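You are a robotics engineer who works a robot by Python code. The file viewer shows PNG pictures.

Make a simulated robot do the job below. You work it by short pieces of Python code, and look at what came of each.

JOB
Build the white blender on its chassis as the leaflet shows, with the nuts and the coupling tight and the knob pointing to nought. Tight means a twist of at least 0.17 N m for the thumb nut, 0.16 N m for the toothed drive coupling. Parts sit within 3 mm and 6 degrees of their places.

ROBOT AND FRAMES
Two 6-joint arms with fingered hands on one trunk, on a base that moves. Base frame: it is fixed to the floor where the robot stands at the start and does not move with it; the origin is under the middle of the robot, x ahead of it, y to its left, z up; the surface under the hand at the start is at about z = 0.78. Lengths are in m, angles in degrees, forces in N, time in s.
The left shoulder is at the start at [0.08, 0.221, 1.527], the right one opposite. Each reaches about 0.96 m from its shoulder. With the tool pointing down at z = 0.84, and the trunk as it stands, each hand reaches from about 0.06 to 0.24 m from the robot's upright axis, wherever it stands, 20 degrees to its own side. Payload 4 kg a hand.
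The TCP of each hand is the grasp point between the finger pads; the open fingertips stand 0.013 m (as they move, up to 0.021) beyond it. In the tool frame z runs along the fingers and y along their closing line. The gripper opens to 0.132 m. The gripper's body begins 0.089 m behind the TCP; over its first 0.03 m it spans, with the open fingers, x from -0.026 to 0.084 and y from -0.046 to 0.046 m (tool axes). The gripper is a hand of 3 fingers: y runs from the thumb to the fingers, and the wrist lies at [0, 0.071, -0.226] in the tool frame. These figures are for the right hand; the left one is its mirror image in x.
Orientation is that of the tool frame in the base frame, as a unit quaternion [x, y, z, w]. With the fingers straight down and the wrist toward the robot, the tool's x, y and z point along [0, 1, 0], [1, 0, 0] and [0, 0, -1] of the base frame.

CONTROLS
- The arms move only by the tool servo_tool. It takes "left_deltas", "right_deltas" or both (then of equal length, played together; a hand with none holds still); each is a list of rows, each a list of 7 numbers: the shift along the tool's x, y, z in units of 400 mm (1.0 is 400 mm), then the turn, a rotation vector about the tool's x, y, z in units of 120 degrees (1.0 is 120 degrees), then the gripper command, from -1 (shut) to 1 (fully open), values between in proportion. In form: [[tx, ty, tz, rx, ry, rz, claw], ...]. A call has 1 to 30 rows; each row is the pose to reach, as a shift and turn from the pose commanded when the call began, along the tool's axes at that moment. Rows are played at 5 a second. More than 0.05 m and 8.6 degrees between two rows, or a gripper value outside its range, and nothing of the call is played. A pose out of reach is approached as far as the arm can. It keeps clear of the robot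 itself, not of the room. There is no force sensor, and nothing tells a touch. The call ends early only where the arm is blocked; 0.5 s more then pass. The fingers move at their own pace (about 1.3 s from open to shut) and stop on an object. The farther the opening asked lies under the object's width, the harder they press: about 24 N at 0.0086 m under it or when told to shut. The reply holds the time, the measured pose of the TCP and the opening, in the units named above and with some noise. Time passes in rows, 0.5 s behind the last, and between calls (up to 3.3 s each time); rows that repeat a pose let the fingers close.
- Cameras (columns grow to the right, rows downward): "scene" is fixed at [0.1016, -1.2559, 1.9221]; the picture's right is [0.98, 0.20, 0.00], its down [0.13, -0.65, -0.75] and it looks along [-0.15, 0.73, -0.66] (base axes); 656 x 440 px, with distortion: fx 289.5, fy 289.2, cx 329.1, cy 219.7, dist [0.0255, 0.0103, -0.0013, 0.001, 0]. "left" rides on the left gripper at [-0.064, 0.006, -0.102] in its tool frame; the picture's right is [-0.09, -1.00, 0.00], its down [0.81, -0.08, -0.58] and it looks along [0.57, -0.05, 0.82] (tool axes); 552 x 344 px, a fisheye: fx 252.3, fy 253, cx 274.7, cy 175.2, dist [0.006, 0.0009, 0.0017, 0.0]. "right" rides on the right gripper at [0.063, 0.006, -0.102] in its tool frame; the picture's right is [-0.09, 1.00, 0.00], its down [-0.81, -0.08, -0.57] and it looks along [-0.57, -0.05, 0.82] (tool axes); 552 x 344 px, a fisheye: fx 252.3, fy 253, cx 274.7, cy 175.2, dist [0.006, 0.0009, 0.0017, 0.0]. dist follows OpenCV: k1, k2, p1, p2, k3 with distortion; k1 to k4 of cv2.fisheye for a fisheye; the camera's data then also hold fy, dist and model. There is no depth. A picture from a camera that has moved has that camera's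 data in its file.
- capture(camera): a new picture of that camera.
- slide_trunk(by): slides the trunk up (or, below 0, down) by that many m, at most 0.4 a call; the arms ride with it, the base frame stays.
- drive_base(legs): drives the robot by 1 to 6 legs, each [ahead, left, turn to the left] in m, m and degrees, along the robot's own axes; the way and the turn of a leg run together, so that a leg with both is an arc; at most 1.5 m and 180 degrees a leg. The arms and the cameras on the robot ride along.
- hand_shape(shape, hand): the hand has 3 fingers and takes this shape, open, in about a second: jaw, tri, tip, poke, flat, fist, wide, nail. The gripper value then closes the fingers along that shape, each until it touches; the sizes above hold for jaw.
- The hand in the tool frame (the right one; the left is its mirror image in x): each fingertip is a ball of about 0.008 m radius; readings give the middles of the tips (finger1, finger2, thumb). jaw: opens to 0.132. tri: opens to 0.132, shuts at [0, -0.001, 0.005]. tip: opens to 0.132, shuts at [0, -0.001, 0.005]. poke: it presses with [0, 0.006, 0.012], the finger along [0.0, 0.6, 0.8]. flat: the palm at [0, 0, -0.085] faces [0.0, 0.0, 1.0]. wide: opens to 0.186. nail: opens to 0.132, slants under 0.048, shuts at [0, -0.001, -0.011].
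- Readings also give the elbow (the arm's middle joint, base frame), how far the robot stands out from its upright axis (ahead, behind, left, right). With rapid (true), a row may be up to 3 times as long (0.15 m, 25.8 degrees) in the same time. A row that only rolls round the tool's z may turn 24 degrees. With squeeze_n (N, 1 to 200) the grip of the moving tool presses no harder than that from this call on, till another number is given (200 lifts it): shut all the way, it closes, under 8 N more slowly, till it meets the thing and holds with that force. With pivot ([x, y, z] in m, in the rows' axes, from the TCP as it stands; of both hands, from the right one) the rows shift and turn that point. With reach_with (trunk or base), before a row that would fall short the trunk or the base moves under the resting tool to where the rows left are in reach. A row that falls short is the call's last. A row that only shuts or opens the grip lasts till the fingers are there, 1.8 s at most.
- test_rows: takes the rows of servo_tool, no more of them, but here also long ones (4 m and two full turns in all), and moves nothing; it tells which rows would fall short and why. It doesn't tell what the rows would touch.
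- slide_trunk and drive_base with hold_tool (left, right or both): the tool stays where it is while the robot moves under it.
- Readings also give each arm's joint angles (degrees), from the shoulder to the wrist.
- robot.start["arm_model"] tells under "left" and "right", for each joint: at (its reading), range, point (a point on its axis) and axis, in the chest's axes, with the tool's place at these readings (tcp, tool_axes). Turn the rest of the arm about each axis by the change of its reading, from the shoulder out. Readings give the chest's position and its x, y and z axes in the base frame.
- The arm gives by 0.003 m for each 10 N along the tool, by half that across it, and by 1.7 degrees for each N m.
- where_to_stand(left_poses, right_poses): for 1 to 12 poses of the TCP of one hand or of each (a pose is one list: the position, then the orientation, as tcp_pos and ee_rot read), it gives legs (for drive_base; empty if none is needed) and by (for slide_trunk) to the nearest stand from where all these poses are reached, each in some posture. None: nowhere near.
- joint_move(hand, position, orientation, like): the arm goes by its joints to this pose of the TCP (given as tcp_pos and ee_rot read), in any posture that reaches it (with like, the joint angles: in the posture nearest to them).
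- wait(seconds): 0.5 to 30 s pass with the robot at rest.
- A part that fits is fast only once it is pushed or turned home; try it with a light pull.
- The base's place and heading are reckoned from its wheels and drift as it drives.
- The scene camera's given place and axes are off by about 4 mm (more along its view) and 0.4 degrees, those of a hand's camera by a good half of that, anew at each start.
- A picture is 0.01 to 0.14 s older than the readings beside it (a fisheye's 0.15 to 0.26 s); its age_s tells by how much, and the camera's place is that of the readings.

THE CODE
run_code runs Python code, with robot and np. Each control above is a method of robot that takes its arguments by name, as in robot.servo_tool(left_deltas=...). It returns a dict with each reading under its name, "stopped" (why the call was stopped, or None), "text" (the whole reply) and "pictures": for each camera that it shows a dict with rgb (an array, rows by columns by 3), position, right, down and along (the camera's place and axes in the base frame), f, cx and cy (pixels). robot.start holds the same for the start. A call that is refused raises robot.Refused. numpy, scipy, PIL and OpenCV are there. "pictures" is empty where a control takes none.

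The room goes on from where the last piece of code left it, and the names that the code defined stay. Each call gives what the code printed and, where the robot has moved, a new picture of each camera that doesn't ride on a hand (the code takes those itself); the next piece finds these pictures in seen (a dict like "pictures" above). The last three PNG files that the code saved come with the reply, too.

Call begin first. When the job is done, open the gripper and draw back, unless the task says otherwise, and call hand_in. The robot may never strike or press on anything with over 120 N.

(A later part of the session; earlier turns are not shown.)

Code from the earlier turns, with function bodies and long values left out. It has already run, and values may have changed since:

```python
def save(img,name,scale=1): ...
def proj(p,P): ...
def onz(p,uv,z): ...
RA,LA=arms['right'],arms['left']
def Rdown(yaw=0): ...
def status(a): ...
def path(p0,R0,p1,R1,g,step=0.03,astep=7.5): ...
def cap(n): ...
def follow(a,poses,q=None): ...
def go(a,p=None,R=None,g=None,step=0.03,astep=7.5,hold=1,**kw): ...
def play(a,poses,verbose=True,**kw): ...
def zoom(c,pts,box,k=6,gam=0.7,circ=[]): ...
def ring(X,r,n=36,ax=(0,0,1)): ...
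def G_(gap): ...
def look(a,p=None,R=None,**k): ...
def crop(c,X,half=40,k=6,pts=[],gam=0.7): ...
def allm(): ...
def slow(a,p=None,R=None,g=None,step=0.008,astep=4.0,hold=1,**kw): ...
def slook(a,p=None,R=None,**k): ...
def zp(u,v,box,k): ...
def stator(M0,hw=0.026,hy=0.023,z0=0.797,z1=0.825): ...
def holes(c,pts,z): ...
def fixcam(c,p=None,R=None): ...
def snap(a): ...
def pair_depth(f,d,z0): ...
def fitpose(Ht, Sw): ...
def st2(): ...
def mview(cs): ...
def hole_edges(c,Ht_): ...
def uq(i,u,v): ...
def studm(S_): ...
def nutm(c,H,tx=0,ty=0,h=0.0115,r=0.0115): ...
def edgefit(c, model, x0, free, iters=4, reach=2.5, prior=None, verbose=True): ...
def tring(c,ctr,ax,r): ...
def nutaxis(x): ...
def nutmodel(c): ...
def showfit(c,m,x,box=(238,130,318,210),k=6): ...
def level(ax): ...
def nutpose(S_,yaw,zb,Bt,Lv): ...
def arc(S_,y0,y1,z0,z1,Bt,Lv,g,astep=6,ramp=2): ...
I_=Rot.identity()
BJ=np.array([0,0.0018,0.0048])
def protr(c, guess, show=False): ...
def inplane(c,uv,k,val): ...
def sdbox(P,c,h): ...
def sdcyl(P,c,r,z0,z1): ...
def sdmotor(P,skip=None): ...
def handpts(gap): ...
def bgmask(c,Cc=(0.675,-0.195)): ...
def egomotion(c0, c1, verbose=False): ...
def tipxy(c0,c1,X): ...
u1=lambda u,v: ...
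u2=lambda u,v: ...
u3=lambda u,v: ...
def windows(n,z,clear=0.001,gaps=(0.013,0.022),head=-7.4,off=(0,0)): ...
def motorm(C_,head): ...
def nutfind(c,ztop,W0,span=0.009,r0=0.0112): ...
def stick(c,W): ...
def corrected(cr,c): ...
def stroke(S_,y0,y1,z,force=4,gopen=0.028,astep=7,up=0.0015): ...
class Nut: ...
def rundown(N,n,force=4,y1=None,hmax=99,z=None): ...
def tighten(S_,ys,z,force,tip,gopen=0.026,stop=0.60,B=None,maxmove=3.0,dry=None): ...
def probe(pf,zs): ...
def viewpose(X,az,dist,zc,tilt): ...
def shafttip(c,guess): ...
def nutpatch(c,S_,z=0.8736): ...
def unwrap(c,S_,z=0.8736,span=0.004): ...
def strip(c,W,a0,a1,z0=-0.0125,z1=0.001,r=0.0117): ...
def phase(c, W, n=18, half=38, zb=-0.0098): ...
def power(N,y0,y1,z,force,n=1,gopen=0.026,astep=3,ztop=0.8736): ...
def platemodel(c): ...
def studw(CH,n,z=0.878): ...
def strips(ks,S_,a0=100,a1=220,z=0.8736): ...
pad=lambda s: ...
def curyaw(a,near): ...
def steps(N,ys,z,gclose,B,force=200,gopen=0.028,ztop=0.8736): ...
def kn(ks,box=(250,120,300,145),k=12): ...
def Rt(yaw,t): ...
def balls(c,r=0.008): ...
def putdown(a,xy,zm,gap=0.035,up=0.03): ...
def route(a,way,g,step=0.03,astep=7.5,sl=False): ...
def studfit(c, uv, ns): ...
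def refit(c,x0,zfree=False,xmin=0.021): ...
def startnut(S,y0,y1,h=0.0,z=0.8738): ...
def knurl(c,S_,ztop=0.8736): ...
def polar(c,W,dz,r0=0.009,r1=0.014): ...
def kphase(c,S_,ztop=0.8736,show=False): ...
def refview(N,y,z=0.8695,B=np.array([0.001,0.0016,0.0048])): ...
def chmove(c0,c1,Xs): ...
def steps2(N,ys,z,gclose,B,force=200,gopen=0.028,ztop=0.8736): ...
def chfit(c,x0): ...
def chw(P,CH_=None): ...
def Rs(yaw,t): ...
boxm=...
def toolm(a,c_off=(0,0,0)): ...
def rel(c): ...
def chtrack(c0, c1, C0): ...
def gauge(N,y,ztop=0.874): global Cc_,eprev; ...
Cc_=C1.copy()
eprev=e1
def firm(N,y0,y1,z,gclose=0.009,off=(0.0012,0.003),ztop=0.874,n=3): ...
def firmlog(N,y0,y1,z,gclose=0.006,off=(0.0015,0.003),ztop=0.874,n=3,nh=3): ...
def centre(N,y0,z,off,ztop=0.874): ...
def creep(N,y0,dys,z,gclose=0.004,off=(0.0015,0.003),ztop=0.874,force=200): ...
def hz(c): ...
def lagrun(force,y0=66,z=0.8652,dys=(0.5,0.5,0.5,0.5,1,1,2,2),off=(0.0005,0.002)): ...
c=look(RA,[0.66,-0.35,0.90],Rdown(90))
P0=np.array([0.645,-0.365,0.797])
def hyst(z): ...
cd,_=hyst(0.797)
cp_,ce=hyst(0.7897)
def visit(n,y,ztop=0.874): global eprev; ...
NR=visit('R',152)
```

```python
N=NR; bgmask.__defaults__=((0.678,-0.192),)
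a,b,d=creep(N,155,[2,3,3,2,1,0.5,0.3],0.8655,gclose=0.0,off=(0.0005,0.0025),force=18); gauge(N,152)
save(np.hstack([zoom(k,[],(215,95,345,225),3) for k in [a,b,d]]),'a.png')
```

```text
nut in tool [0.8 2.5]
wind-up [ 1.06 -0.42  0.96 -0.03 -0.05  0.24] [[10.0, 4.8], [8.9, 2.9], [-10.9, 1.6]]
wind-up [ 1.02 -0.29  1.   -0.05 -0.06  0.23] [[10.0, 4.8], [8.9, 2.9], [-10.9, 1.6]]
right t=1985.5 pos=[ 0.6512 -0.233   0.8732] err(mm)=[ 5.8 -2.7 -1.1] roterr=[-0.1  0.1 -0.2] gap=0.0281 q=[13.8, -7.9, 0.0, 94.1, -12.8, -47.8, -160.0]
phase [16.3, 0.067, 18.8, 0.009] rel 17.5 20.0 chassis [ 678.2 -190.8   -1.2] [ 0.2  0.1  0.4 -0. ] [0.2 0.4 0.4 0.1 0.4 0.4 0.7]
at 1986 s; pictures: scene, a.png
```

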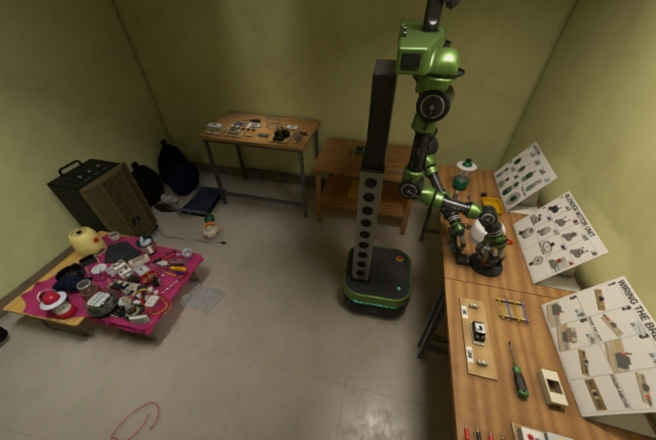

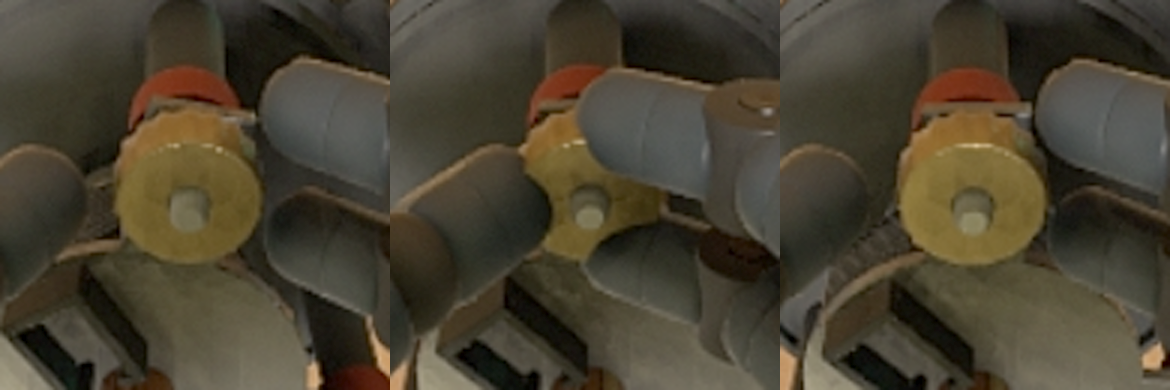

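```python
slow(RA,RA.p+[0,0,0.03],step=0.008); go(RA,RA.p+[0,0,0.04]); go(RA,[0.68,-0.22,0.945],Rdown(100))
print(studw(Cc_,'F'),[follow(RA,path(RA.p,RA.R,*nutpose(studw(Cc_,'F'),y,0.935,BJ,I_),0))[:2] for y in (50,60,70)])
NF=visit('F',70); N=NF
if N is not None:
    a,b,d=creep(N,70,[2,3,3,2,1,0.5,0.3],0.8650,gclose=0.0,off=(0.0005,0.0025),force=20); gauge(N,70)
    save(np.hstack([zoom(k,[],(215,95,345,225),3) for k in [a,b,d]]),'a.png')
```

```text
right t=1987.1 pos=[ 0.6506 -0.2322  0.9027] err(mm)=[ 5.2 -1.9 -1.6] roterr=[-0.1  0.1 -0.3] gap=0.0281 q=[13.7, -8.5, 0.0, 99.6, -11.9, -52.7, -161.3]
right t=1987.9 pos=[ 0.6496 -0.2304  0.945 ] err(mm)=[ 4.2 -0.1  0.7] roterr=[-0.1  0.1 -0.2] gap=0.0281 q=[13.6, -9.0, 0.0, 106.8, -11.2, -59.2, -162.8]
right t=1989.8 pos=[ 0.6854 -0.2219  0.9468] err(mm)=[ 5.4 -1.9  1.8] roterr=[-0.1 -0.1 -0.1] gap=0.0281 q=[4.5, 2.9, 0.0, 94.6, -38.7, -86.8, -105.6]
[ 0.7332 -0.1919  0.878 ] [('ok', np.float64(1.0)), ('ok', np.float64(5.6)), ('ok', np.float64(10.7))]
right t=1991.0 pos=[ 0.739  -0.1939  0.9401] err(mm)=[ 5.4 -1.   0.3] roterr=[-0.3  0.1 -0. ] gap=0.0281 q=[0.7, 17.1, 0.0, 75.2, -39.1, -104.3, -76.3]
[-0.5   3.8  20.8  10.72] 0.67 [ 0.7354 -0.1895  0.874 ] h 4.4
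[-0.41  2.15  6.8  10.76] 0.92 [ 0.7359 -0.1893  0.874 ] h 4.4
right t=1997.3 pos=[ 0.7415 -0.1925  0.875 ] err(mm)=[ 5.2 -1.3  0.7] roterr=[-0.3 -0.3 -0. ] gap=0.0281 q=[0.7, 19.4, 0.0, 60.7, -37.6, -94.4, -68.5]
phase [8.7, 0.034, 1.2, 0.012] rel 9.9 2.4 chassis [ 678.2 -190.8   -1.2] None None
nut in tool [0.7 2.1]
wind-up [ 0.25 -1.14 -0.72 -0.    0.    0.38] [[13.7, 3.5], [13.0, 4.6], [-13.9, 2.8]]
wind-up [ 0.28 -1.09 -0.69 -0.    0.02  0.37] [[13.7, 3.5], [13.0, 4.6], [-13.9, 2.8]]
right t=2010.3 pos=[ 0.7442 -0.1954  0.8739] err(mm)=[ 7.5 -3.1 -0.4] roterr=[ 0.   0.1 -0.1] gap=0.0289 q=[0.9, 19.9, 0.0, 60.0, -37.5, -94.2, -68.6]
phase [9.4, 0.034, 2.3, 0.011] rel 10.5 3.4 chassis [ 677.9 -190.7   -1.1] [-0.3  0.1  0.1  0.5] [0.2 1.7 0.1 0.1]
at 2010 s; pictures: scene, a.png
```

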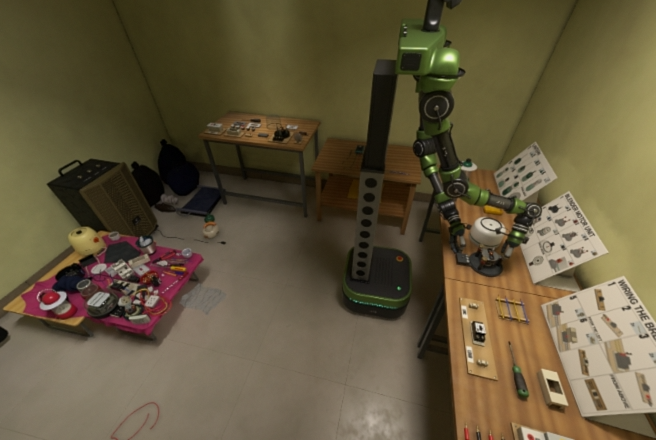

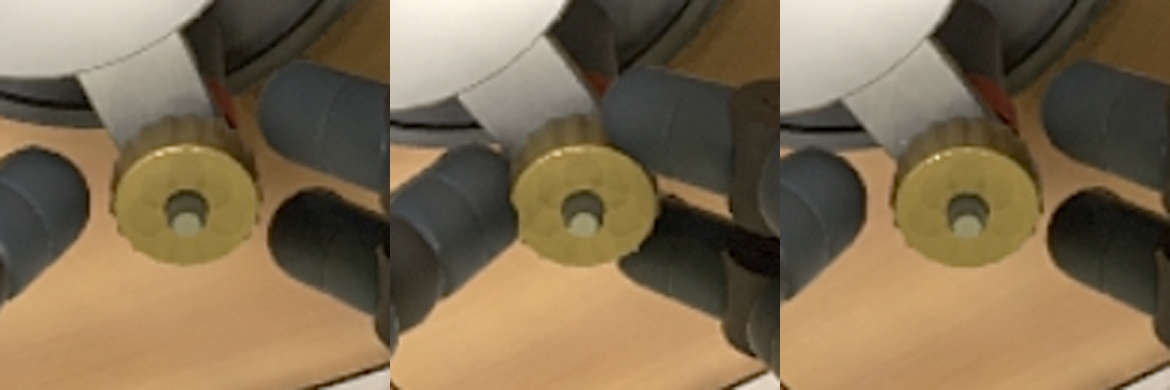

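```python
slow(RA,RA.p+[0,0,0.03],step=0.008); go(RA,RA.p+[0,0,0.04])
NL=visit('L',72); N=NL
a,b,d=creep(N,69,[2,3,3,2,1,0.5,0.3],0.8638,gclose=0.0,off=(0.0005,0.0022),force=20); gauge(N,72)
im1=np.hstack([zoom(k,[],(215,95,345,225),3) for k in [a,b,d]])
slow(RA,RA.p+[0,0,0.03],step=0.008); go(RA,RA.p+[0,0,0.04])
NR=visit('R',152); N=NR
a,b,d=creep(N,156,[2,3,2,1,0.5,0.3],0.8642,gclose=0.0,off=(0.0005,0.0022),force=20); gauge(N,152)
save(np.vstack([im1,np.hstack([zoom(k,[],(215,95,345,225),3) for k in [a,b,d]])]),'a.png')
```

```text
right t=2011.9 pos=[ 0.7429 -0.1946  0.9041] err(mm)=[ 6.2 -2.3 -0.2] roterr=[ 0.   0.1 -0.1] gap=0.0289 q=[0.8, 18.4, 0.0, 67.5, -37.9, -99.0, -72.1]
right t=2012.8 pos=[ 0.7426 -0.196   0.9456] err(mm)=[ 5.9 -3.7  1.3] roterr=[ 0.   0.1 -0.1] gap=0.0289 q=[0.9, 17.4, 0.0, 75.6, -38.8, -104.5, -76.7]
right t=2014.1 pos=[ 0.6473 -0.15    0.9383] err(mm)=[ 3.8 -0.9 -1.5] roterr=[-0.1 -0.2  0.1] gap=0.0289 q=[-5.5, 2.3, 0.0, 94.0, -38.9, -109.7, -75.3]
[ 0.27  2.56 20.8  11.04] 0.58 [ 0.6441 -0.1466  0.874 ] h 4.1
[-0.65  1.53  6.8  11.01] 0.95 [ 0.6446 -0.1471  0.874 ] h 3.9
right t=2020.4 pos=[ 0.6506 -0.1511  0.8741] err(mm)=[ 5.5 -2.2 -0.2] roterr=[-0.  -0.1  0.1] gap=0.0289 q=[-5.4, 3.7, 0.0, 81.6, -37.0, -101.0, -68.5]
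phase [2.2, 0.036, 4.9, 0.022] rel 3.3 6.0 chassis [ 677.9 -190.7   -1.1] None None
nut in tool [0.6 1.8]
wind-up [ 4.59  1.93 -2.31  0.19  0.58  0.75] [[14.6, 5.1], [-3.7, -2.7], [-9.2, -0.5]]
wind-up [ 4.34  2.74 -2.98  0.27  0.14  1.3 ] [[13.4, 3.7], [-6.5, -3.1], [-9.9, -0.1]]
right t=2036.2 pos=[ 0.6537 -0.1532  0.8748] err(mm)=[ 5.5 -4.   0.5] roterr=[-0.4 -0.2 -0.5] gap=0.0289 q=[-5.2, 4.4, 0.0, 80.8, -37.2, -101.3, -68.1]
phase [17.6, 0.003, 3.3, 0.035] rel 16.1 1.8 chassis [ 679.7 -183.5    1.5] [1.7 7.1 2.7 3.9] [ 9.7  0.1  9.2 32.2  2.7 16.8  0.2 55. ]
right t=2037.9 pos=[ 0.6537 -0.1534  0.9005] err(mm)=[ 5.5 -4.2 -3.8] roterr=[-0.6  0.3  0.6] gap=0.0287 q=[-5.4, 3.6, 0.0, 86.0, -38.3, -104.5, -71.8]
right t=2039.8 pos=[ 0.6537 -0.1525  0.9442] err(mm)=[ 5.5 -3.3 -0.1] roterr=[-0.2 -0.1  0.1] gap=0.0289 q=[-5.3, 3.3, 0.0, 93.7, -39.4, -110.2, -76.2]
right t=2043.3 pos=[ 0.6524 -0.2287  0.9405] err(mm)=[ 4.7 -2.2  0.7] roterr=[-0.5 -0.1  0.1] gap=0.0289 q=[13.0, -9.0, 0.0, 105.9, -11.8, -58.0, -162.3]
[-1.03  0.9  20.8  11.16] 0.61 [ 0.6474 -0.2252  0.874 ] h 4.7
[-0.22  0.9   6.8  11.05] 0.77 [ 0.6483 -0.2254  0.874 ] h 4.7
right t=2049.5 pos=[ 0.6561 -0.2277  0.8758] err(mm)=[ 5.9 -2.4  1.5] roterr=[-0.5 -0.1  0.1] gap=0.0289 q=[12.6, -7.6, 0.0, 93.8, -13.9, -47.5, -158.8]
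phase [5.1, 0.05, 3.2, 0.029] rel 3.6 1.7 chassis [ 679.7 -183.5    1.5] None None
nut in tool [1.  2.3]
wind-up [-3.89 -0.02 -9.24  0.38 -0.9  -0.03] [[-9.8, -0.7], [1.2, 0.7], [5.1, -2.2]]
wind-up [-3.1   1.29 -6.49  0.33 -0.33 -0.31] [[-11.1, -0.9], [-0.3, 0.2], [4.8, -1.1]]
right t=2064.6 pos=[ 0.655  -0.2276  0.8759] err(mm)=[ 3.3 -4.   1.6] roterr=[-0.5  0.4  0.4] gap=0.0282 q=[12.5, -7.3, 0.0, 93.7, -13.8, -48.5, -159.3]
phase [12.0, 0.006, 8.8, 0.001] rel 7.8 4.6 chassis [ 677.5 -188.1    4.2] [-2.1 -4.5  2.7  2. ] [43.4 17.9 19.2  0.  18.4 15.4 66.6 93.4]
at 2065 s; pictures: scene, a.png
```

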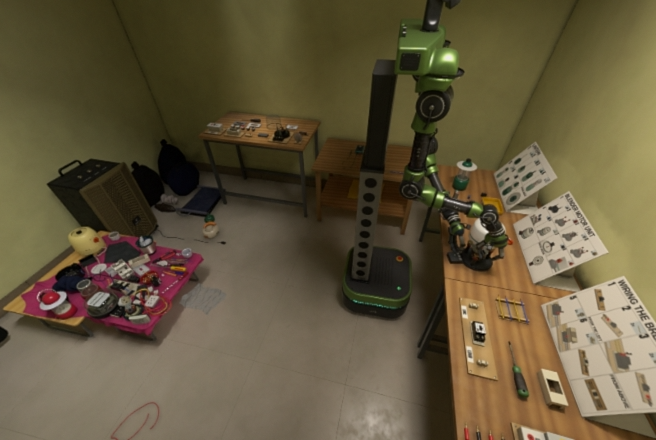

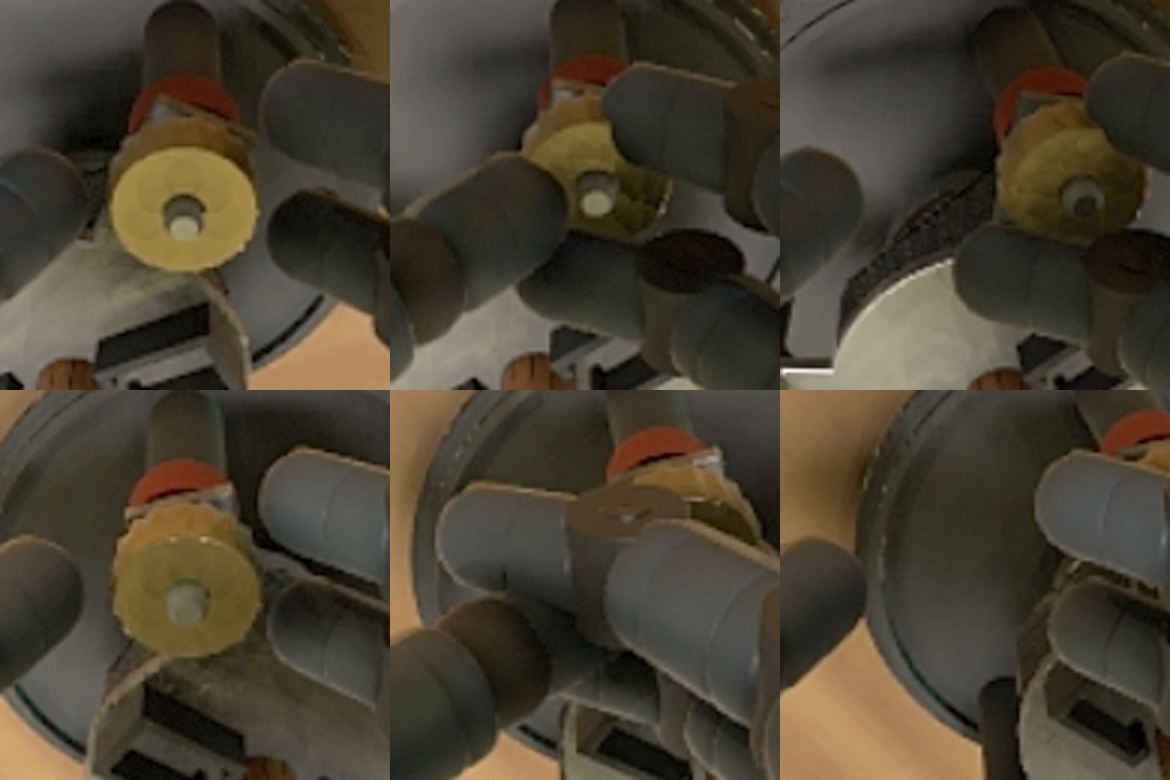

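```python
c=snap(RA); cl=snap(LA); print(RA.tips,status(RA)); print(status(LA))
save(zoom(c,[],(0,0,552,344),2),'a.png'); save(zoom(cl,[],(0,0,552,344),2),'b.png')
s=cap('scene'); save(zoom(s,[],(420,190,530,300),7),'s.png')
```

```text
[[ 0.0122  0.0221  0.0064]
 [-0.0113  0.0226  0.0054]
 [-0.0005 -0.0237  0.0046]] right t=2064.6 pos=[ 0.655  -0.2276  0.8759] err(mm)=[ 3.3 -4.   1.6] roterr=[-0.5  0.4  0.4] gap=0.0282 q=[12.5, -7.3, 0.0, 93.7, -13.8, -48.5, -159.3]
left t=2064.6 pos=[ 0.5602 -0.139   0.7994] err(mm)=[-3.7  5.4 -1.6] roterr=[0.2 0.1 0.3] gap=0.0039 q=[-53.6, 10.0, 0.0, 44.3, 148.5, -23.3, 26.2]
at 2065 s; pictures: a.png, b.png, s.png
```

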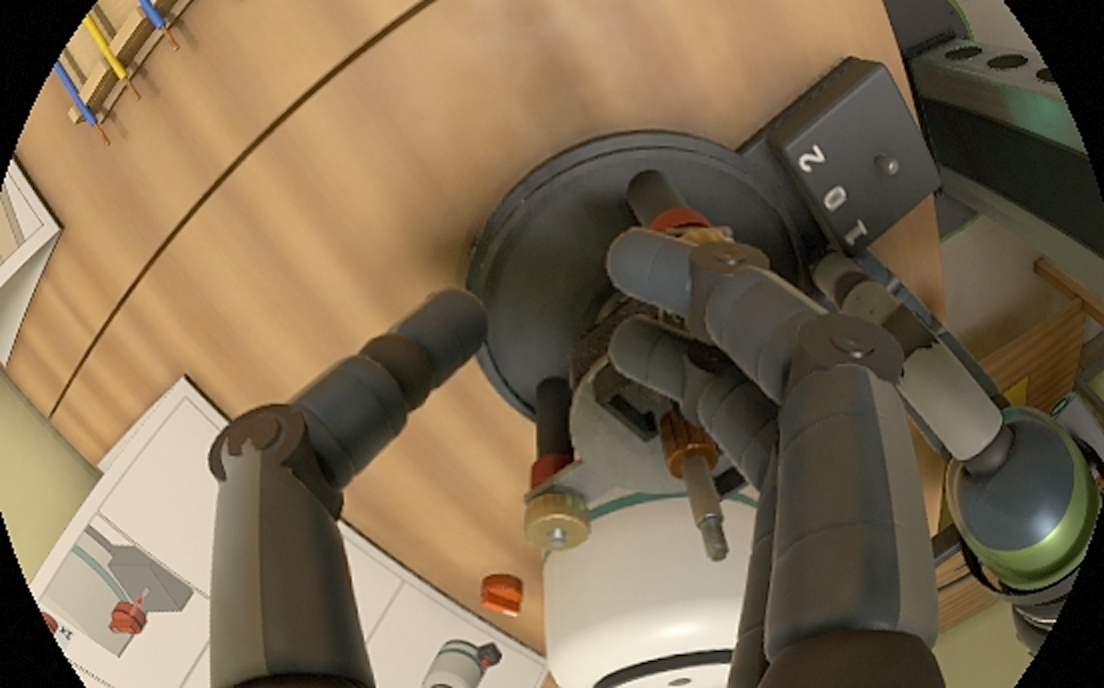

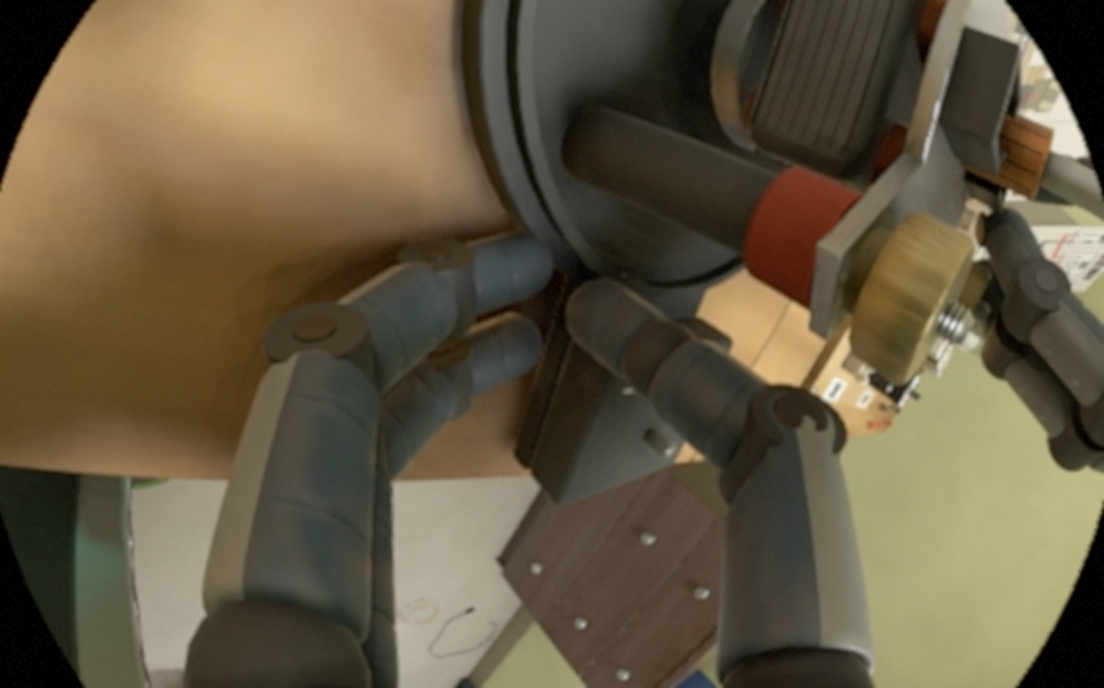

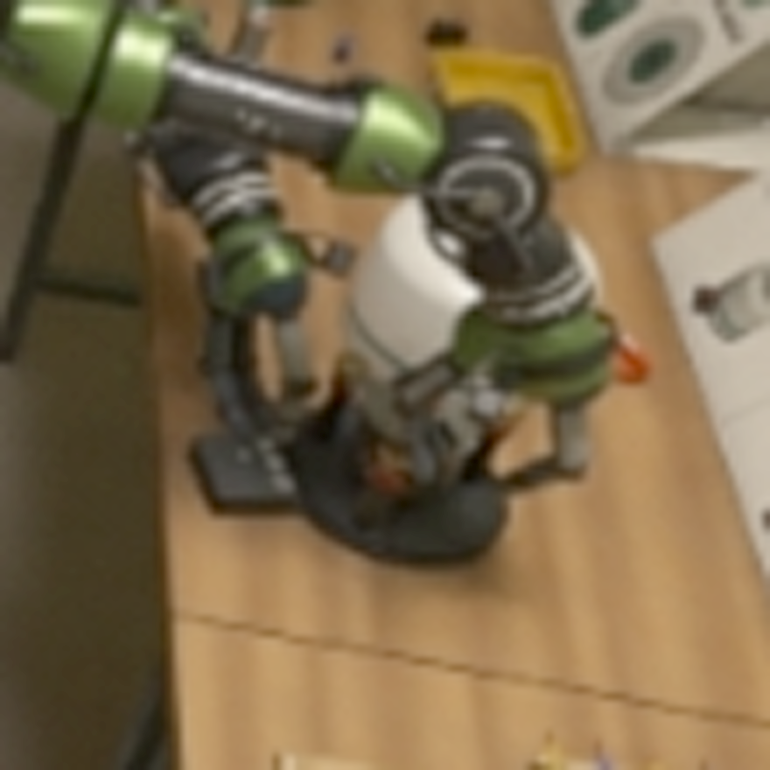

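```python
pics=[]
for dz in (0.006,0.008,0.016):
    pics.append(slook(RA,RA.p+[0,0,dz],step=0.002))
slow(RA,RA.p+[0,0,0.04],step=0.008)
c=look(RA,[0.68,-0.18,0.96],Rdown(95),g=G_(0.1))
save(np.vstack([np.hstack([zoom(k,[],(200,30,500,330),2) for k in pics[:2]]),np.hstack([zoom(pics[2],[],(200,30,500,330),2),zoom(c,[],(130,0,430,300),2)])]),'a.png')
```

```text
right t=2066.8 pos=[ 0.657  -0.227   0.8801] err(mm)=[ 5.3 -3.4 -0.2] roterr=[-0.4 -0.1  0. ] gap=0.028 q=[12.4, -7.6, 0.0, 94.6, -13.8, -48.6, -158.8]
right t=2069.0 pos=[ 0.6554 -0.2253  0.8889] err(mm)=[ 3.7 -1.7  0.6] roterr=[-0.3 -0.  -0.2] gap=0.0277 q=[12.3, -7.7, 0.0, 96.3, -13.5, -50.2, -159.1]
right t=2071.7 pos=[ 0.6571 -0.2254  0.9032] err(mm)=[ 5.4 -1.8 -1.1] roterr=[-0.3 -0.  -0.2] gap=0.0277 q=[12.3, -8.1, 0.0, 99.1, -13.1, -52.7, -159.7]
right t=2073.9 pos=[ 0.6574 -0.2253  0.9448] err(mm)=[ 5.7 -1.7  0.5] roterr=[-0.3 -0.  -0.2] gap=0.0277 q=[12.3, -8.3, 0.0, 106.1, -12.1, -59.3, -161.5]
right t=2076.1 pos=[ 0.6844 -0.1811  0.9591] err(mm)=[ 4.4 -1.1 -0.9] roterr=[-0.2  0.1  0. ] gap=0.1014 q=[-1.6, 3.6, 0.0, 96.0, -40.4, -95.3, -98.6]
at 2076 s; pictures: scene, a.png
```

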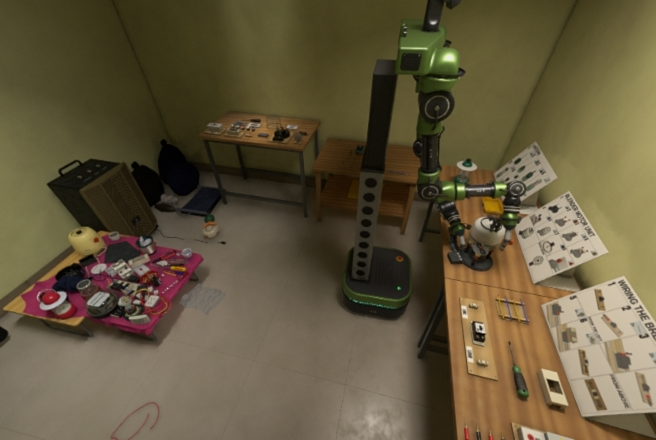

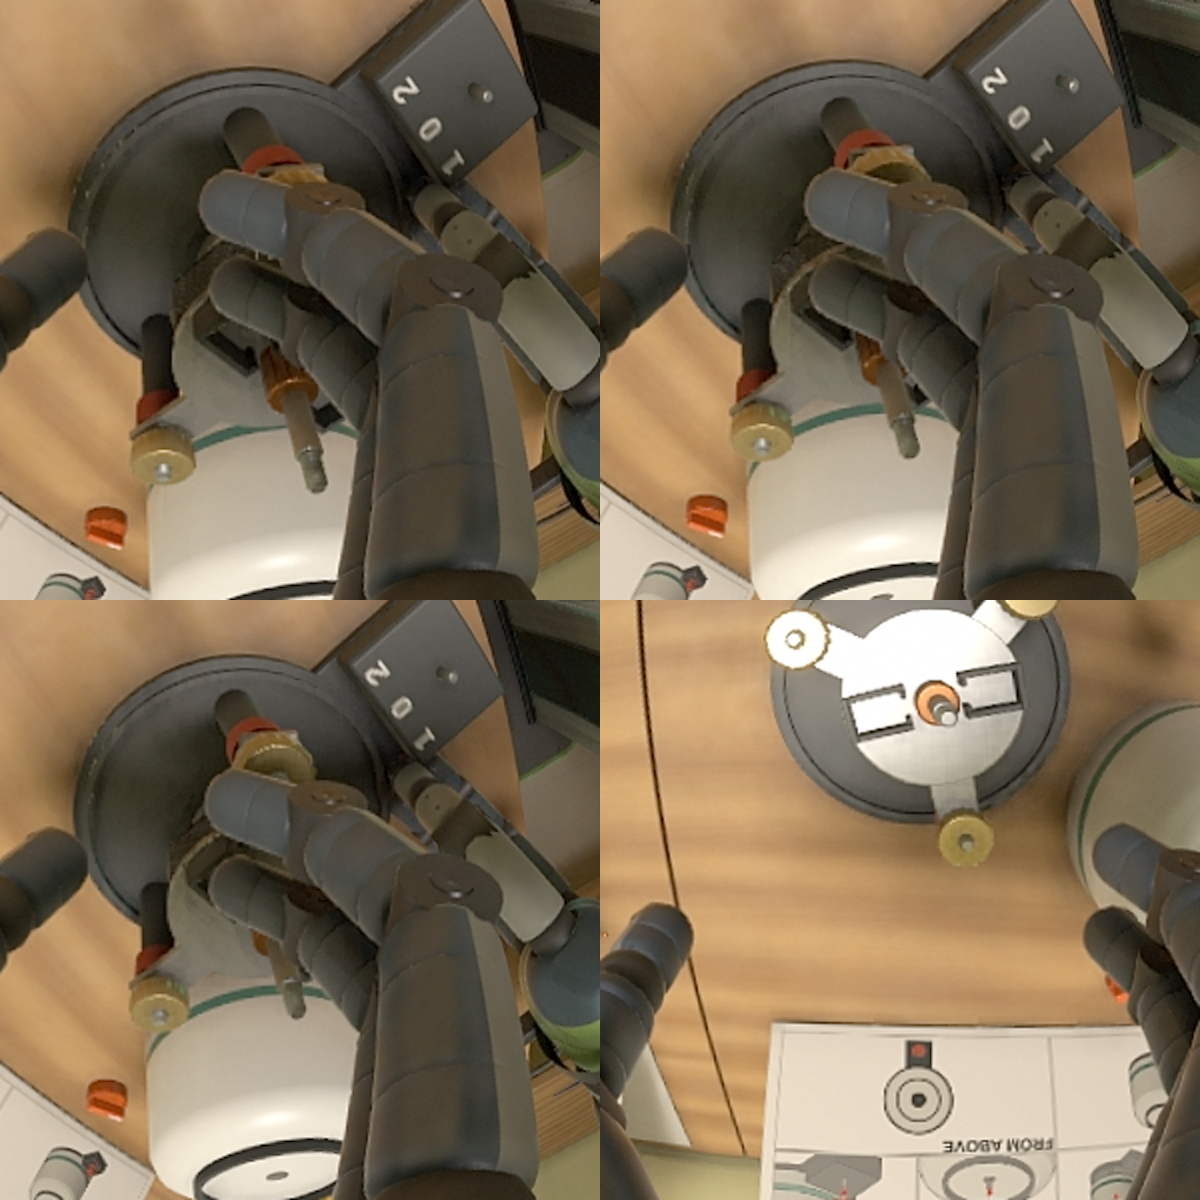

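```python
T=onz(c,(130+(950-600)/2,(718-600)/2),0.909); Fp=onz(c,(130+(966-600)/2,(845-600)/2),0.878); h=np.degrees(np.arctan2(*(Fp-T)[[1,0]])); print(T,Fp,h)
c=look(RA,[T[0]+0.03,T[1],0.95],Rdown(95))
CH=chfit(c,[T[0]*1e3,T[1]*1e3,h,861.5]); CHV=c
save(zoom(c,[(P[m],(0,255,0)) for P,m in platemodel(c)(CH)],(0,0,552,344),2),'a.png')
```

```text
[ 0.6416 -0.1605  0.909 ] [ 0.6961 -0.1491  0.878 ] 11.904562966760663
right t=2077.0 pos=[ 0.6763 -0.1622  0.9489] err(mm)=[ 4.7 -1.7 -1.1] roterr=[-0.2  0.1  0.2] gap=0.1014 q=[-4.2, 2.5, 0.0, 95.6, -40.5, -95.7, -95.7]
fit [ 641.03 -159.75   12.47  862.09] rms 0.32
fit [ 641.03 -159.75   12.47  862.09] rms 0.32
fit [ 641.03 -159.75   12.47  862.08] rms 0.32
at 2077 s; pictures: scene, a.png
```

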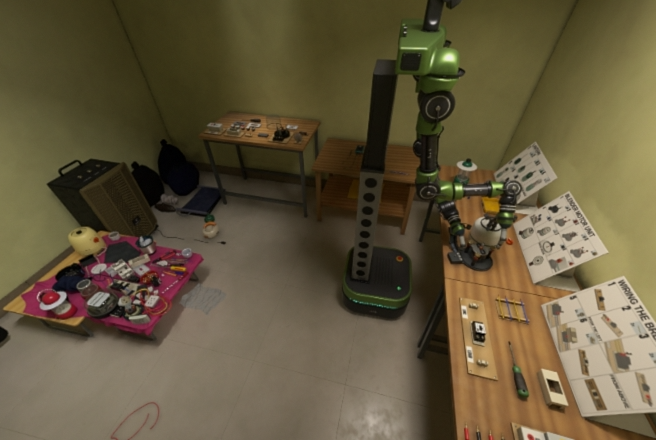

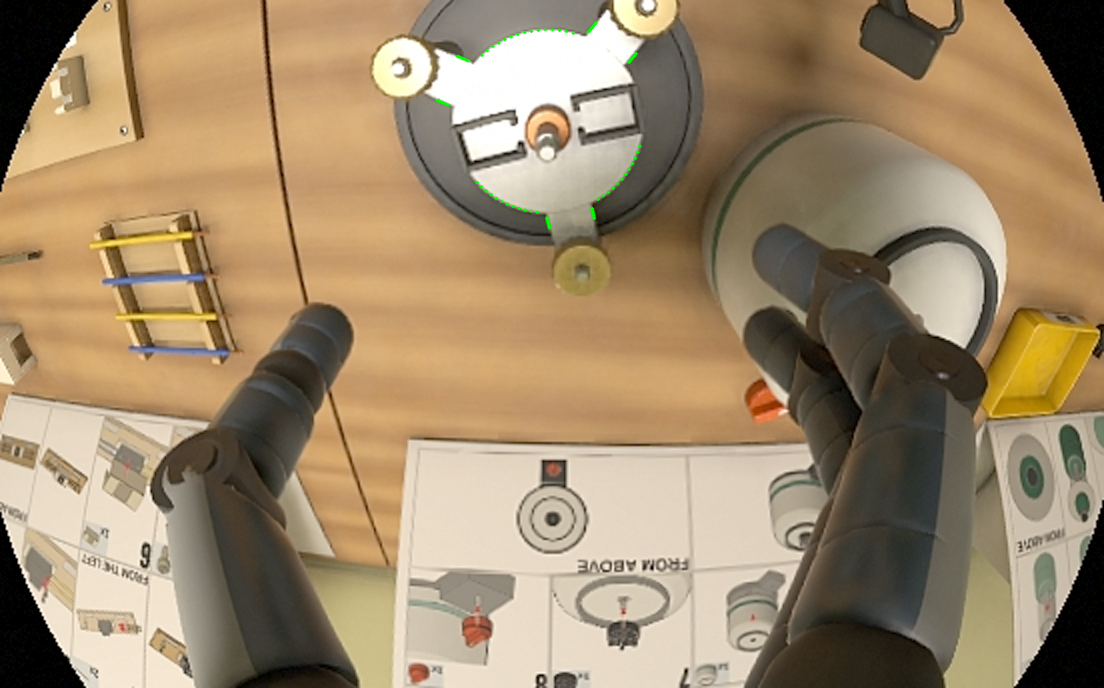

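```python
slow(LA,LA.p+[-0.008,0.012,0.004],step=0.004)
way=[(LA.p+[-0.005,0.03,0.06],LA.R),([0.55,0.03,0.93],Rs(100,20)),([0.60,0.22,0.96],Rs(105,0))]
ps=route(LA,way,LA.g); print(follow(LA,ps)); play(LA,ps+[ps[-1]]*2)
Bx=chw([-0.112,0,0.806]); Rb=Rdown(CH[2]+90); print(Bx)
tgt=np.array([676,-197,-4.0,861]); Bt=chw([-0.112,0,0.806],tgt); Rt_=Rdown(tgt[2]+90)
g=G_(0.085)
ps=route(RA,[([0.58,-0.18,0.94],Rb),(Bx+[0,0,0.06],Rb)],g); f=follow(RA,ps+path(ps[-1][0],Rb,Bx,Rb,g)+path(Bx,Rb,Bt,Rt_,g)); print(f)
if f[0]=='ok':
    play(RA,ps+[ps[-1]]*3); c=snap(RA); save(zoom(c,boxm(),(0,0,552,344),2),'a.png')
```

```text
left t=2078.5 pos=[ 0.5551 -0.1269  0.8045] err(mm)=[-0.8  5.5 -0.5] roterr=[ 0.1 -0.   0.4] gap=0.0053 q=[-53.6, 6.6, 0.0, 50.0, 145.7, -21.5, 29.1]
('ok', np.float64(29.9), array([ -5., -10., 110.,  37., -85., 112.]))
left t=2082.1 pos=[0.5957 0.2252 0.9597] err(mm)=[-4.3  5.2 -0.3] roterr=[ 0.  -0.1  0.4] gap=0.0053 q=[-5.2, -11.4, 0.0, 111.7, 37.2, -85.1, 112.0]
[ 0.5317 -0.1839  0.806 ]
('ok', np.float64(20.4), array([ -1.,  -9.,  83., -41., -81., -76.]))
right t=2084.9 pos=[ 0.5364 -0.1867  0.8639] err(mm)=[ 4.7 -2.8 -2.1] roterr=[-0.1 -0.1 -0.1] gap=0.0857 q=[-1.0, -18.9, 0.0, 101.6, -40.4, -77.1, -93.7]
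at 2085 s; pictures: scene, a.png
```

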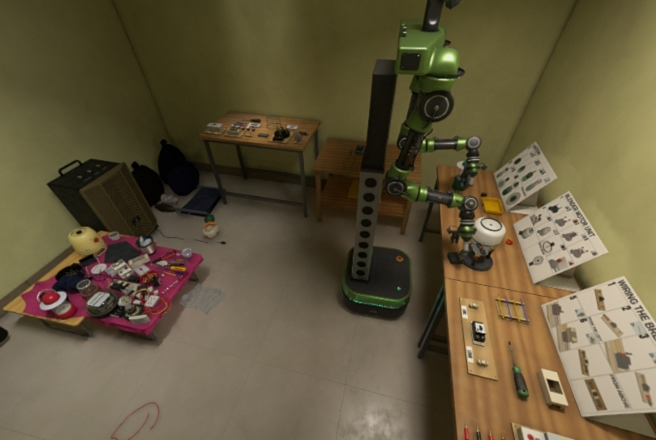

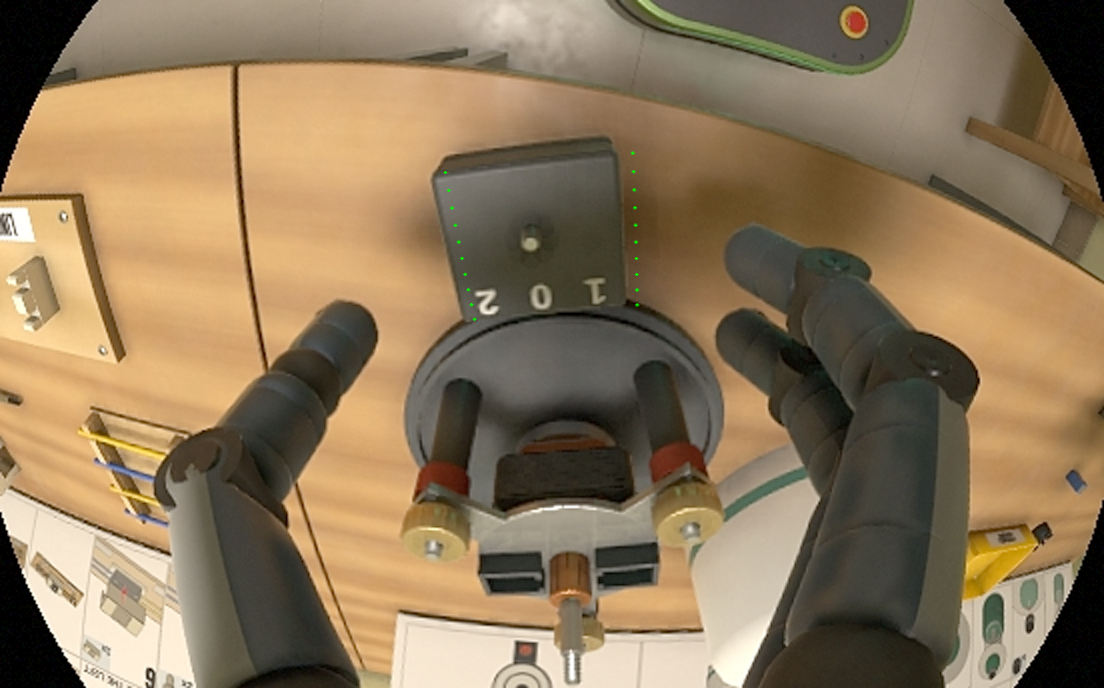

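```python
K=onz(c,(530/2,241/2),0.821); hd=np.degrees(np.arctan2(CH[1]/1e3-K[1],CH[0]/1e3-K[0])); print(K,hd)
Rb=Rdown(hd+90); u=np.array([np.cos(np.radians(hd)),np.sin(np.radians(hd)),0]); Bx=np.r_[K[:2],0.8045]+0.003*u
slow(RA,Bx+[0,0,0.03],Rb,step=0.008); slow(RA,Bx,step=0.005,hold=2); a=snap(RA)
play(RA,[(RA.p,RA.R,G_(0.050))]*4,squeeze_n=16); b=snap(RA); print(RA.tips)
Bt=chw([-0.112,0,0.8045],tgt)
if 0.05<RA.gap<0.062:
    slow(RA,Bt,Rt_,step=0.003,astep=1.2,hold=3); d=snap(RA)
    play(RA,[(RA.p,RA.R,G_(0.08))]*5); slow(RA,RA.p+[0,0,0.03],step=0.006); go(RA,RA.p+[0,0,0.10])
    c=look(RA,[0.70,-0.195,0.94],Rdown(90),g=G_(0.1))
    CH=chfit(c,[676,-197,-4,861.5]); CHV=c
    save(crop(c,np.array([CH[0]/1e3,CH[1]/1e3,0.86]),110,3,[(P[m],(0,255,0)) for P,m in platemodel(c)(CH)]),'a.png')
    save(np.hstack([zoom(k,[],(130,40,430,300),2) for k in (b,d)]),'b.png')
```

```text
[ 0.531  -0.1888  0.821 ] 14.800618881193332
right t=2086.4 pos=[ 0.54   -0.1906  0.8334] err(mm)=[ 6.1 -2.5 -1.1] roterr=[-0.   0.1 -0.3] gap=0.0857 q=[0.2, -17.5, 0.0, 95.4, -41.1, -71.5, -93.2]
right t=2088.7 pos=[ 0.5406 -0.1904  0.8041] err(mm)=[ 6.7 -2.3 -0.4] roterr=[-0.   0.1 -0.3] gap=0.0857 q=[0.3, -15.8, 0.0, 88.6, -42.3, -67.7, -89.7]
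right t=2090.8 pos=[ 0.5399 -0.1904  0.803 ] err(mm)=[ 6.  -2.3 -1.5] roterr=[ 0.  -0.2 -0.1] gap=0.055 q=[0.2, -16.0, 0.0, 88.8, -42.4, -67.3, -89.5]
[[ 0.0125  0.0359  0.0047]
 [-0.0121  0.0355  0.0043]
 [-0.0001 -0.0359  0.0035]]
right t=2095.1 pos=[ 0.5681 -0.191   0.804 ] err(mm)=[ 3.8 -1.8 -0.5] roterr=[-0.1  0.1  1. ] gap=0.0552 q=[-0.1, -8.5, 0.0, 82.2, -40.8, -79.8, -77.0]
right t=2097.1 pos=[ 0.5695 -0.1916  0.8041] err(mm)=[ 5.2 -2.4 -0.4] roterr=[-0.2  0.  -0. ] gap=0.0786 q=[0.0, -8.2, 0.0, 82.1, -40.8, -80.4, -76.2]
right t=2099.4 pos=[ 0.5698 -0.1925  0.8346] err(mm)=[ 5.5 -3.3  0.1] roterr=[-0.2  0.  -0. ] gap=0.0786 q=[-0.1, -9.8, 0.0, 88.8, -40.3, -84.3, -79.5]
right t=2100.7 pos=[ 0.5699 -0.1921  0.9341] err(mm)=[ 5.6 -2.9 -0.4] roterr=[-0.2  0.  -0. ] gap=0.0786 q=[0.2, -12.2, 0.0, 107.9, -40.5, -96.9, -90.5]
right t=2102.8 pos=[ 0.708  -0.1992  0.9403] err(mm)=[ 8.  -4.2  0.3] roterr=[-0.1  0.  -0.1] gap=0.0995 q=[1.0, 8.0, 0.0, 87.4, -40.2, -93.8, -93.8]
fit [ 673.48 -195.53   -7.61  865.4 ] rms 0.47
fit [ 673.38 -195.57   -7.56  865.58] rms 0.45
fit [ 675.81 -197.48   -5.09  857.56] rms 0.42
at 2103 s; pictures: scene, a.png, b.png
```

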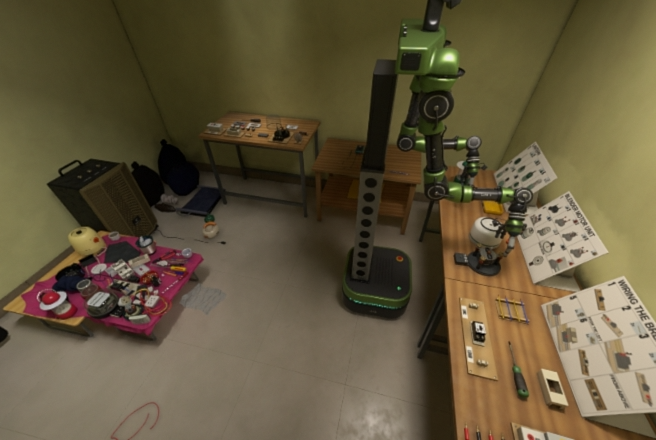

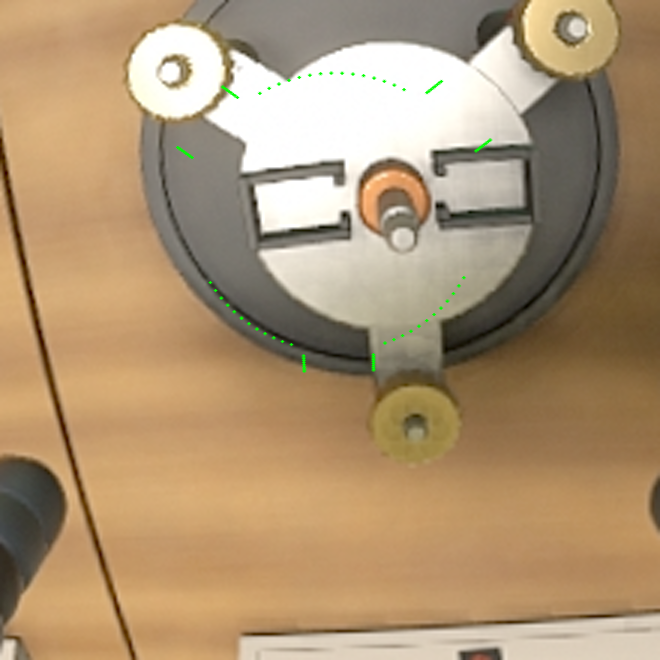

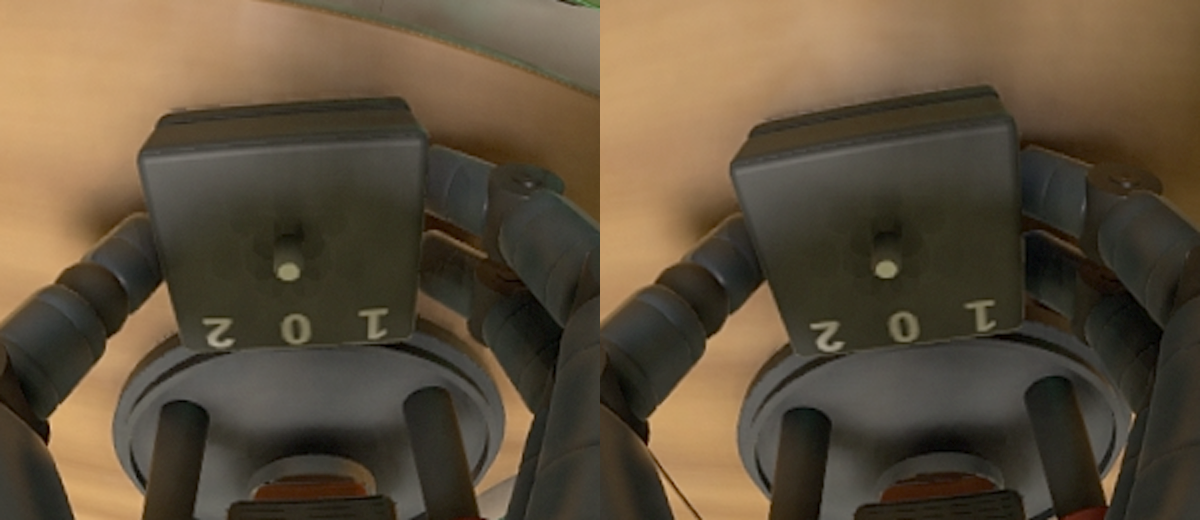

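```python
def cropbox2(c,X,half):
    u,v=proj(c,X); return int(np.clip(u-half,0,552-2*half)),int(np.clip(v-half,0,344-2*half))
bx0=cropbox2(c,np.array([CH[0]/1e3,CH[1]/1e3,0.86]),110)
T=onz(c,zp(402,239,bx0,3),0.909); Fp=onz(c,zp(416,430,bx0,3),0.878); h=np.degrees(np.arctan2(*(Fp-T)[[1,0]])); print(T,Fp,h)
CH=chfit(c,[T[0]*1e3,T[1]*1e3,h,861.5]); CHV=c
save(crop(c,np.array([CH[0]/1e3,CH[1]/1e3,0.86]),110,4,[(P[m],(0,255,0)) for P,m in platemodel(c)(CH)]),'a.png')
for n in 'LRF':
    W,x,s=nutfind(c,0.8745,studw(CH,n),span=0.005); print(n,W,round(s,2),'h',stick(c,W),kphase(c,W,0.8745))
```

```text
[ 0.6704 -0.1835  0.909 ] [ 0.7248 -0.1828  0.878 ] 0.7587778496938862
fit [ 669.92 -183.64    0.62  860.94] rms 0.34
fit [ 669.92 -183.64    0.62  860.94] rms 0.34
fit [ 669.92 -183.64    0.62  860.94] rms 0.34
L [ 0.6335 -0.1433  0.8745] 0.23 h 3.8 [16.5, 0.047, 19.1, 0.091]
R [ 0.6354 -0.2258  0.8745] 1.19 h 4.7 [8.8, 0.03, 8.8, 0.032]
F [ 0.7252 -0.1826  0.8745] 0.62 h 3.9 [13.4, 0.015, 1.6, 0.02]
at 2103 s; pictures: a.png
```

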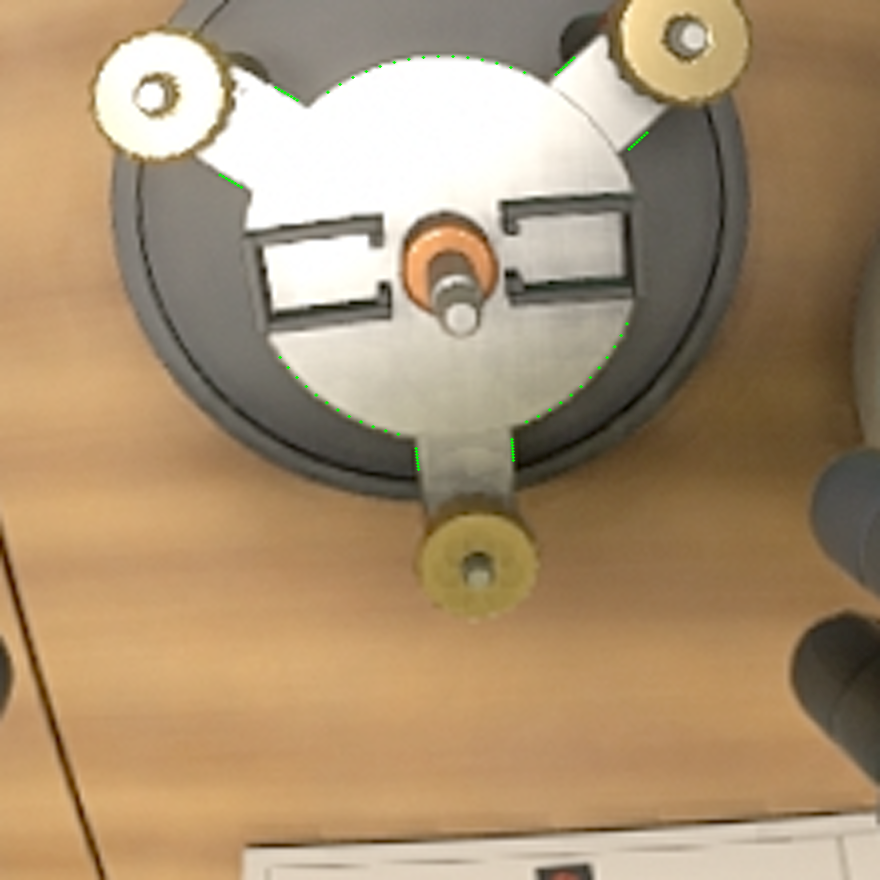

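```python
Cc_=CH.copy(); bgmask.__defaults__=((0.670,-0.184),)
go(RA,[0.66,-0.18,0.95],g=G_(0.028),hold=4)
NR=visit('R',153); eR=eprev
slow(RA,RA.p+[0,0,0.03],step=0.008); go(RA,RA.p+[0,0,0.04])
NL=visit('L',73); eL=eprev
save(np.hstack([zoom(k,[],(235,105,325,195),7) for k in [eR,eL]]),'a.png')
```

```text
right t=2104.5 pos=[ 0.6671 -0.1812  0.9501] err(mm)=[ 7.1 -1.2  0.1] roterr=[-0.1  0.  -0.2] gap=0.0285 q=[-1.3, 1.8, 0.0, 96.5, -40.4, -97.4, -93.9]
right t=2107.5 pos=[ 0.6414 -0.2292  0.9394] err(mm)=[ 4.1 -3.2 -0.4] roterr=[-0.1 -0.5 -0.2] gap=0.0293 q=[13.8, -10.4, 0.0, 107.2, -10.3, -57.5, -163.9]
[ 1.96 -1.13 20.8  11.11] 0.75 [ 0.6375 -0.2283  0.874 ] h 4.6
[ 0.31  2.41  6.8  10.98] 0.84 [ 0.6368 -0.2283  0.874 ] h 4.6
right t=2113.7 pos=[ 0.6441 -0.2308  0.8746] err(mm)=[ 5.5 -2.7  0.3] roterr=[-0.1 -0.5 -0.2] gap=0.0293 q=[14.1, -9.2, 0.0, 95.2, -11.7, -46.9, -161.7]
phase [10.7, 0.05, 16.4, 0.005] rel 10.1 15.8 chassis [ 669.9 -183.6    0.6] None None
right t=2115.5 pos=[ 0.6434 -0.2294  0.9041] err(mm)=[ 4.8 -1.3 -0.2] roterr=[-0.1 -0.5 -0.2] gap=0.0293 q=[14.1, -9.9, 0.0, 100.8, -10.9, -51.7, -162.9]
right t=2116.4 pos=[ 0.6436 -0.2294  0.9439] err(mm)=[ 5.  -1.3 -0.4] roterr=[-0.1 -0.5 -0.2] gap=0.0293 q=[14.1, -10.3, 0.0, 107.8, -10.0, -58.2, -164.3]
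right t=2119.5 pos=[ 0.6391 -0.1451  0.9392] err(mm)=[ 4.8 -1.9 -0.6] roterr=[-0.5 -0.2 -0.2] gap=0.0293 q=[-6.5, 0.9, 0.0, 95.7, -39.3, -110.1, -75.5]
[-1.09 -0.9  20.8  10.92] 0.39 [ 0.6351 -0.1443  0.874 ] h 4.1
[ 0.2   2.91  6.8  10.93] 0.9 [ 0.6352 -0.1432  0.874 ] h 4.2
right t=2125.7 pos=[ 0.6414 -0.1473  0.8744] err(mm)=[ 5.7 -2.3  0.1] roterr=[-0.4 -0.2 -0.1] gap=0.0293 q=[-6.2, 2.2, 0.0, 83.2, -37.4, -101.1, -68.5]
phase [4.7, 0.034, 9.6, 0.013] rel 4.1 9.0 chassis [ 669.9 -183.6    0.6] None None
at 2126 s; pictures: scene, a.png
```

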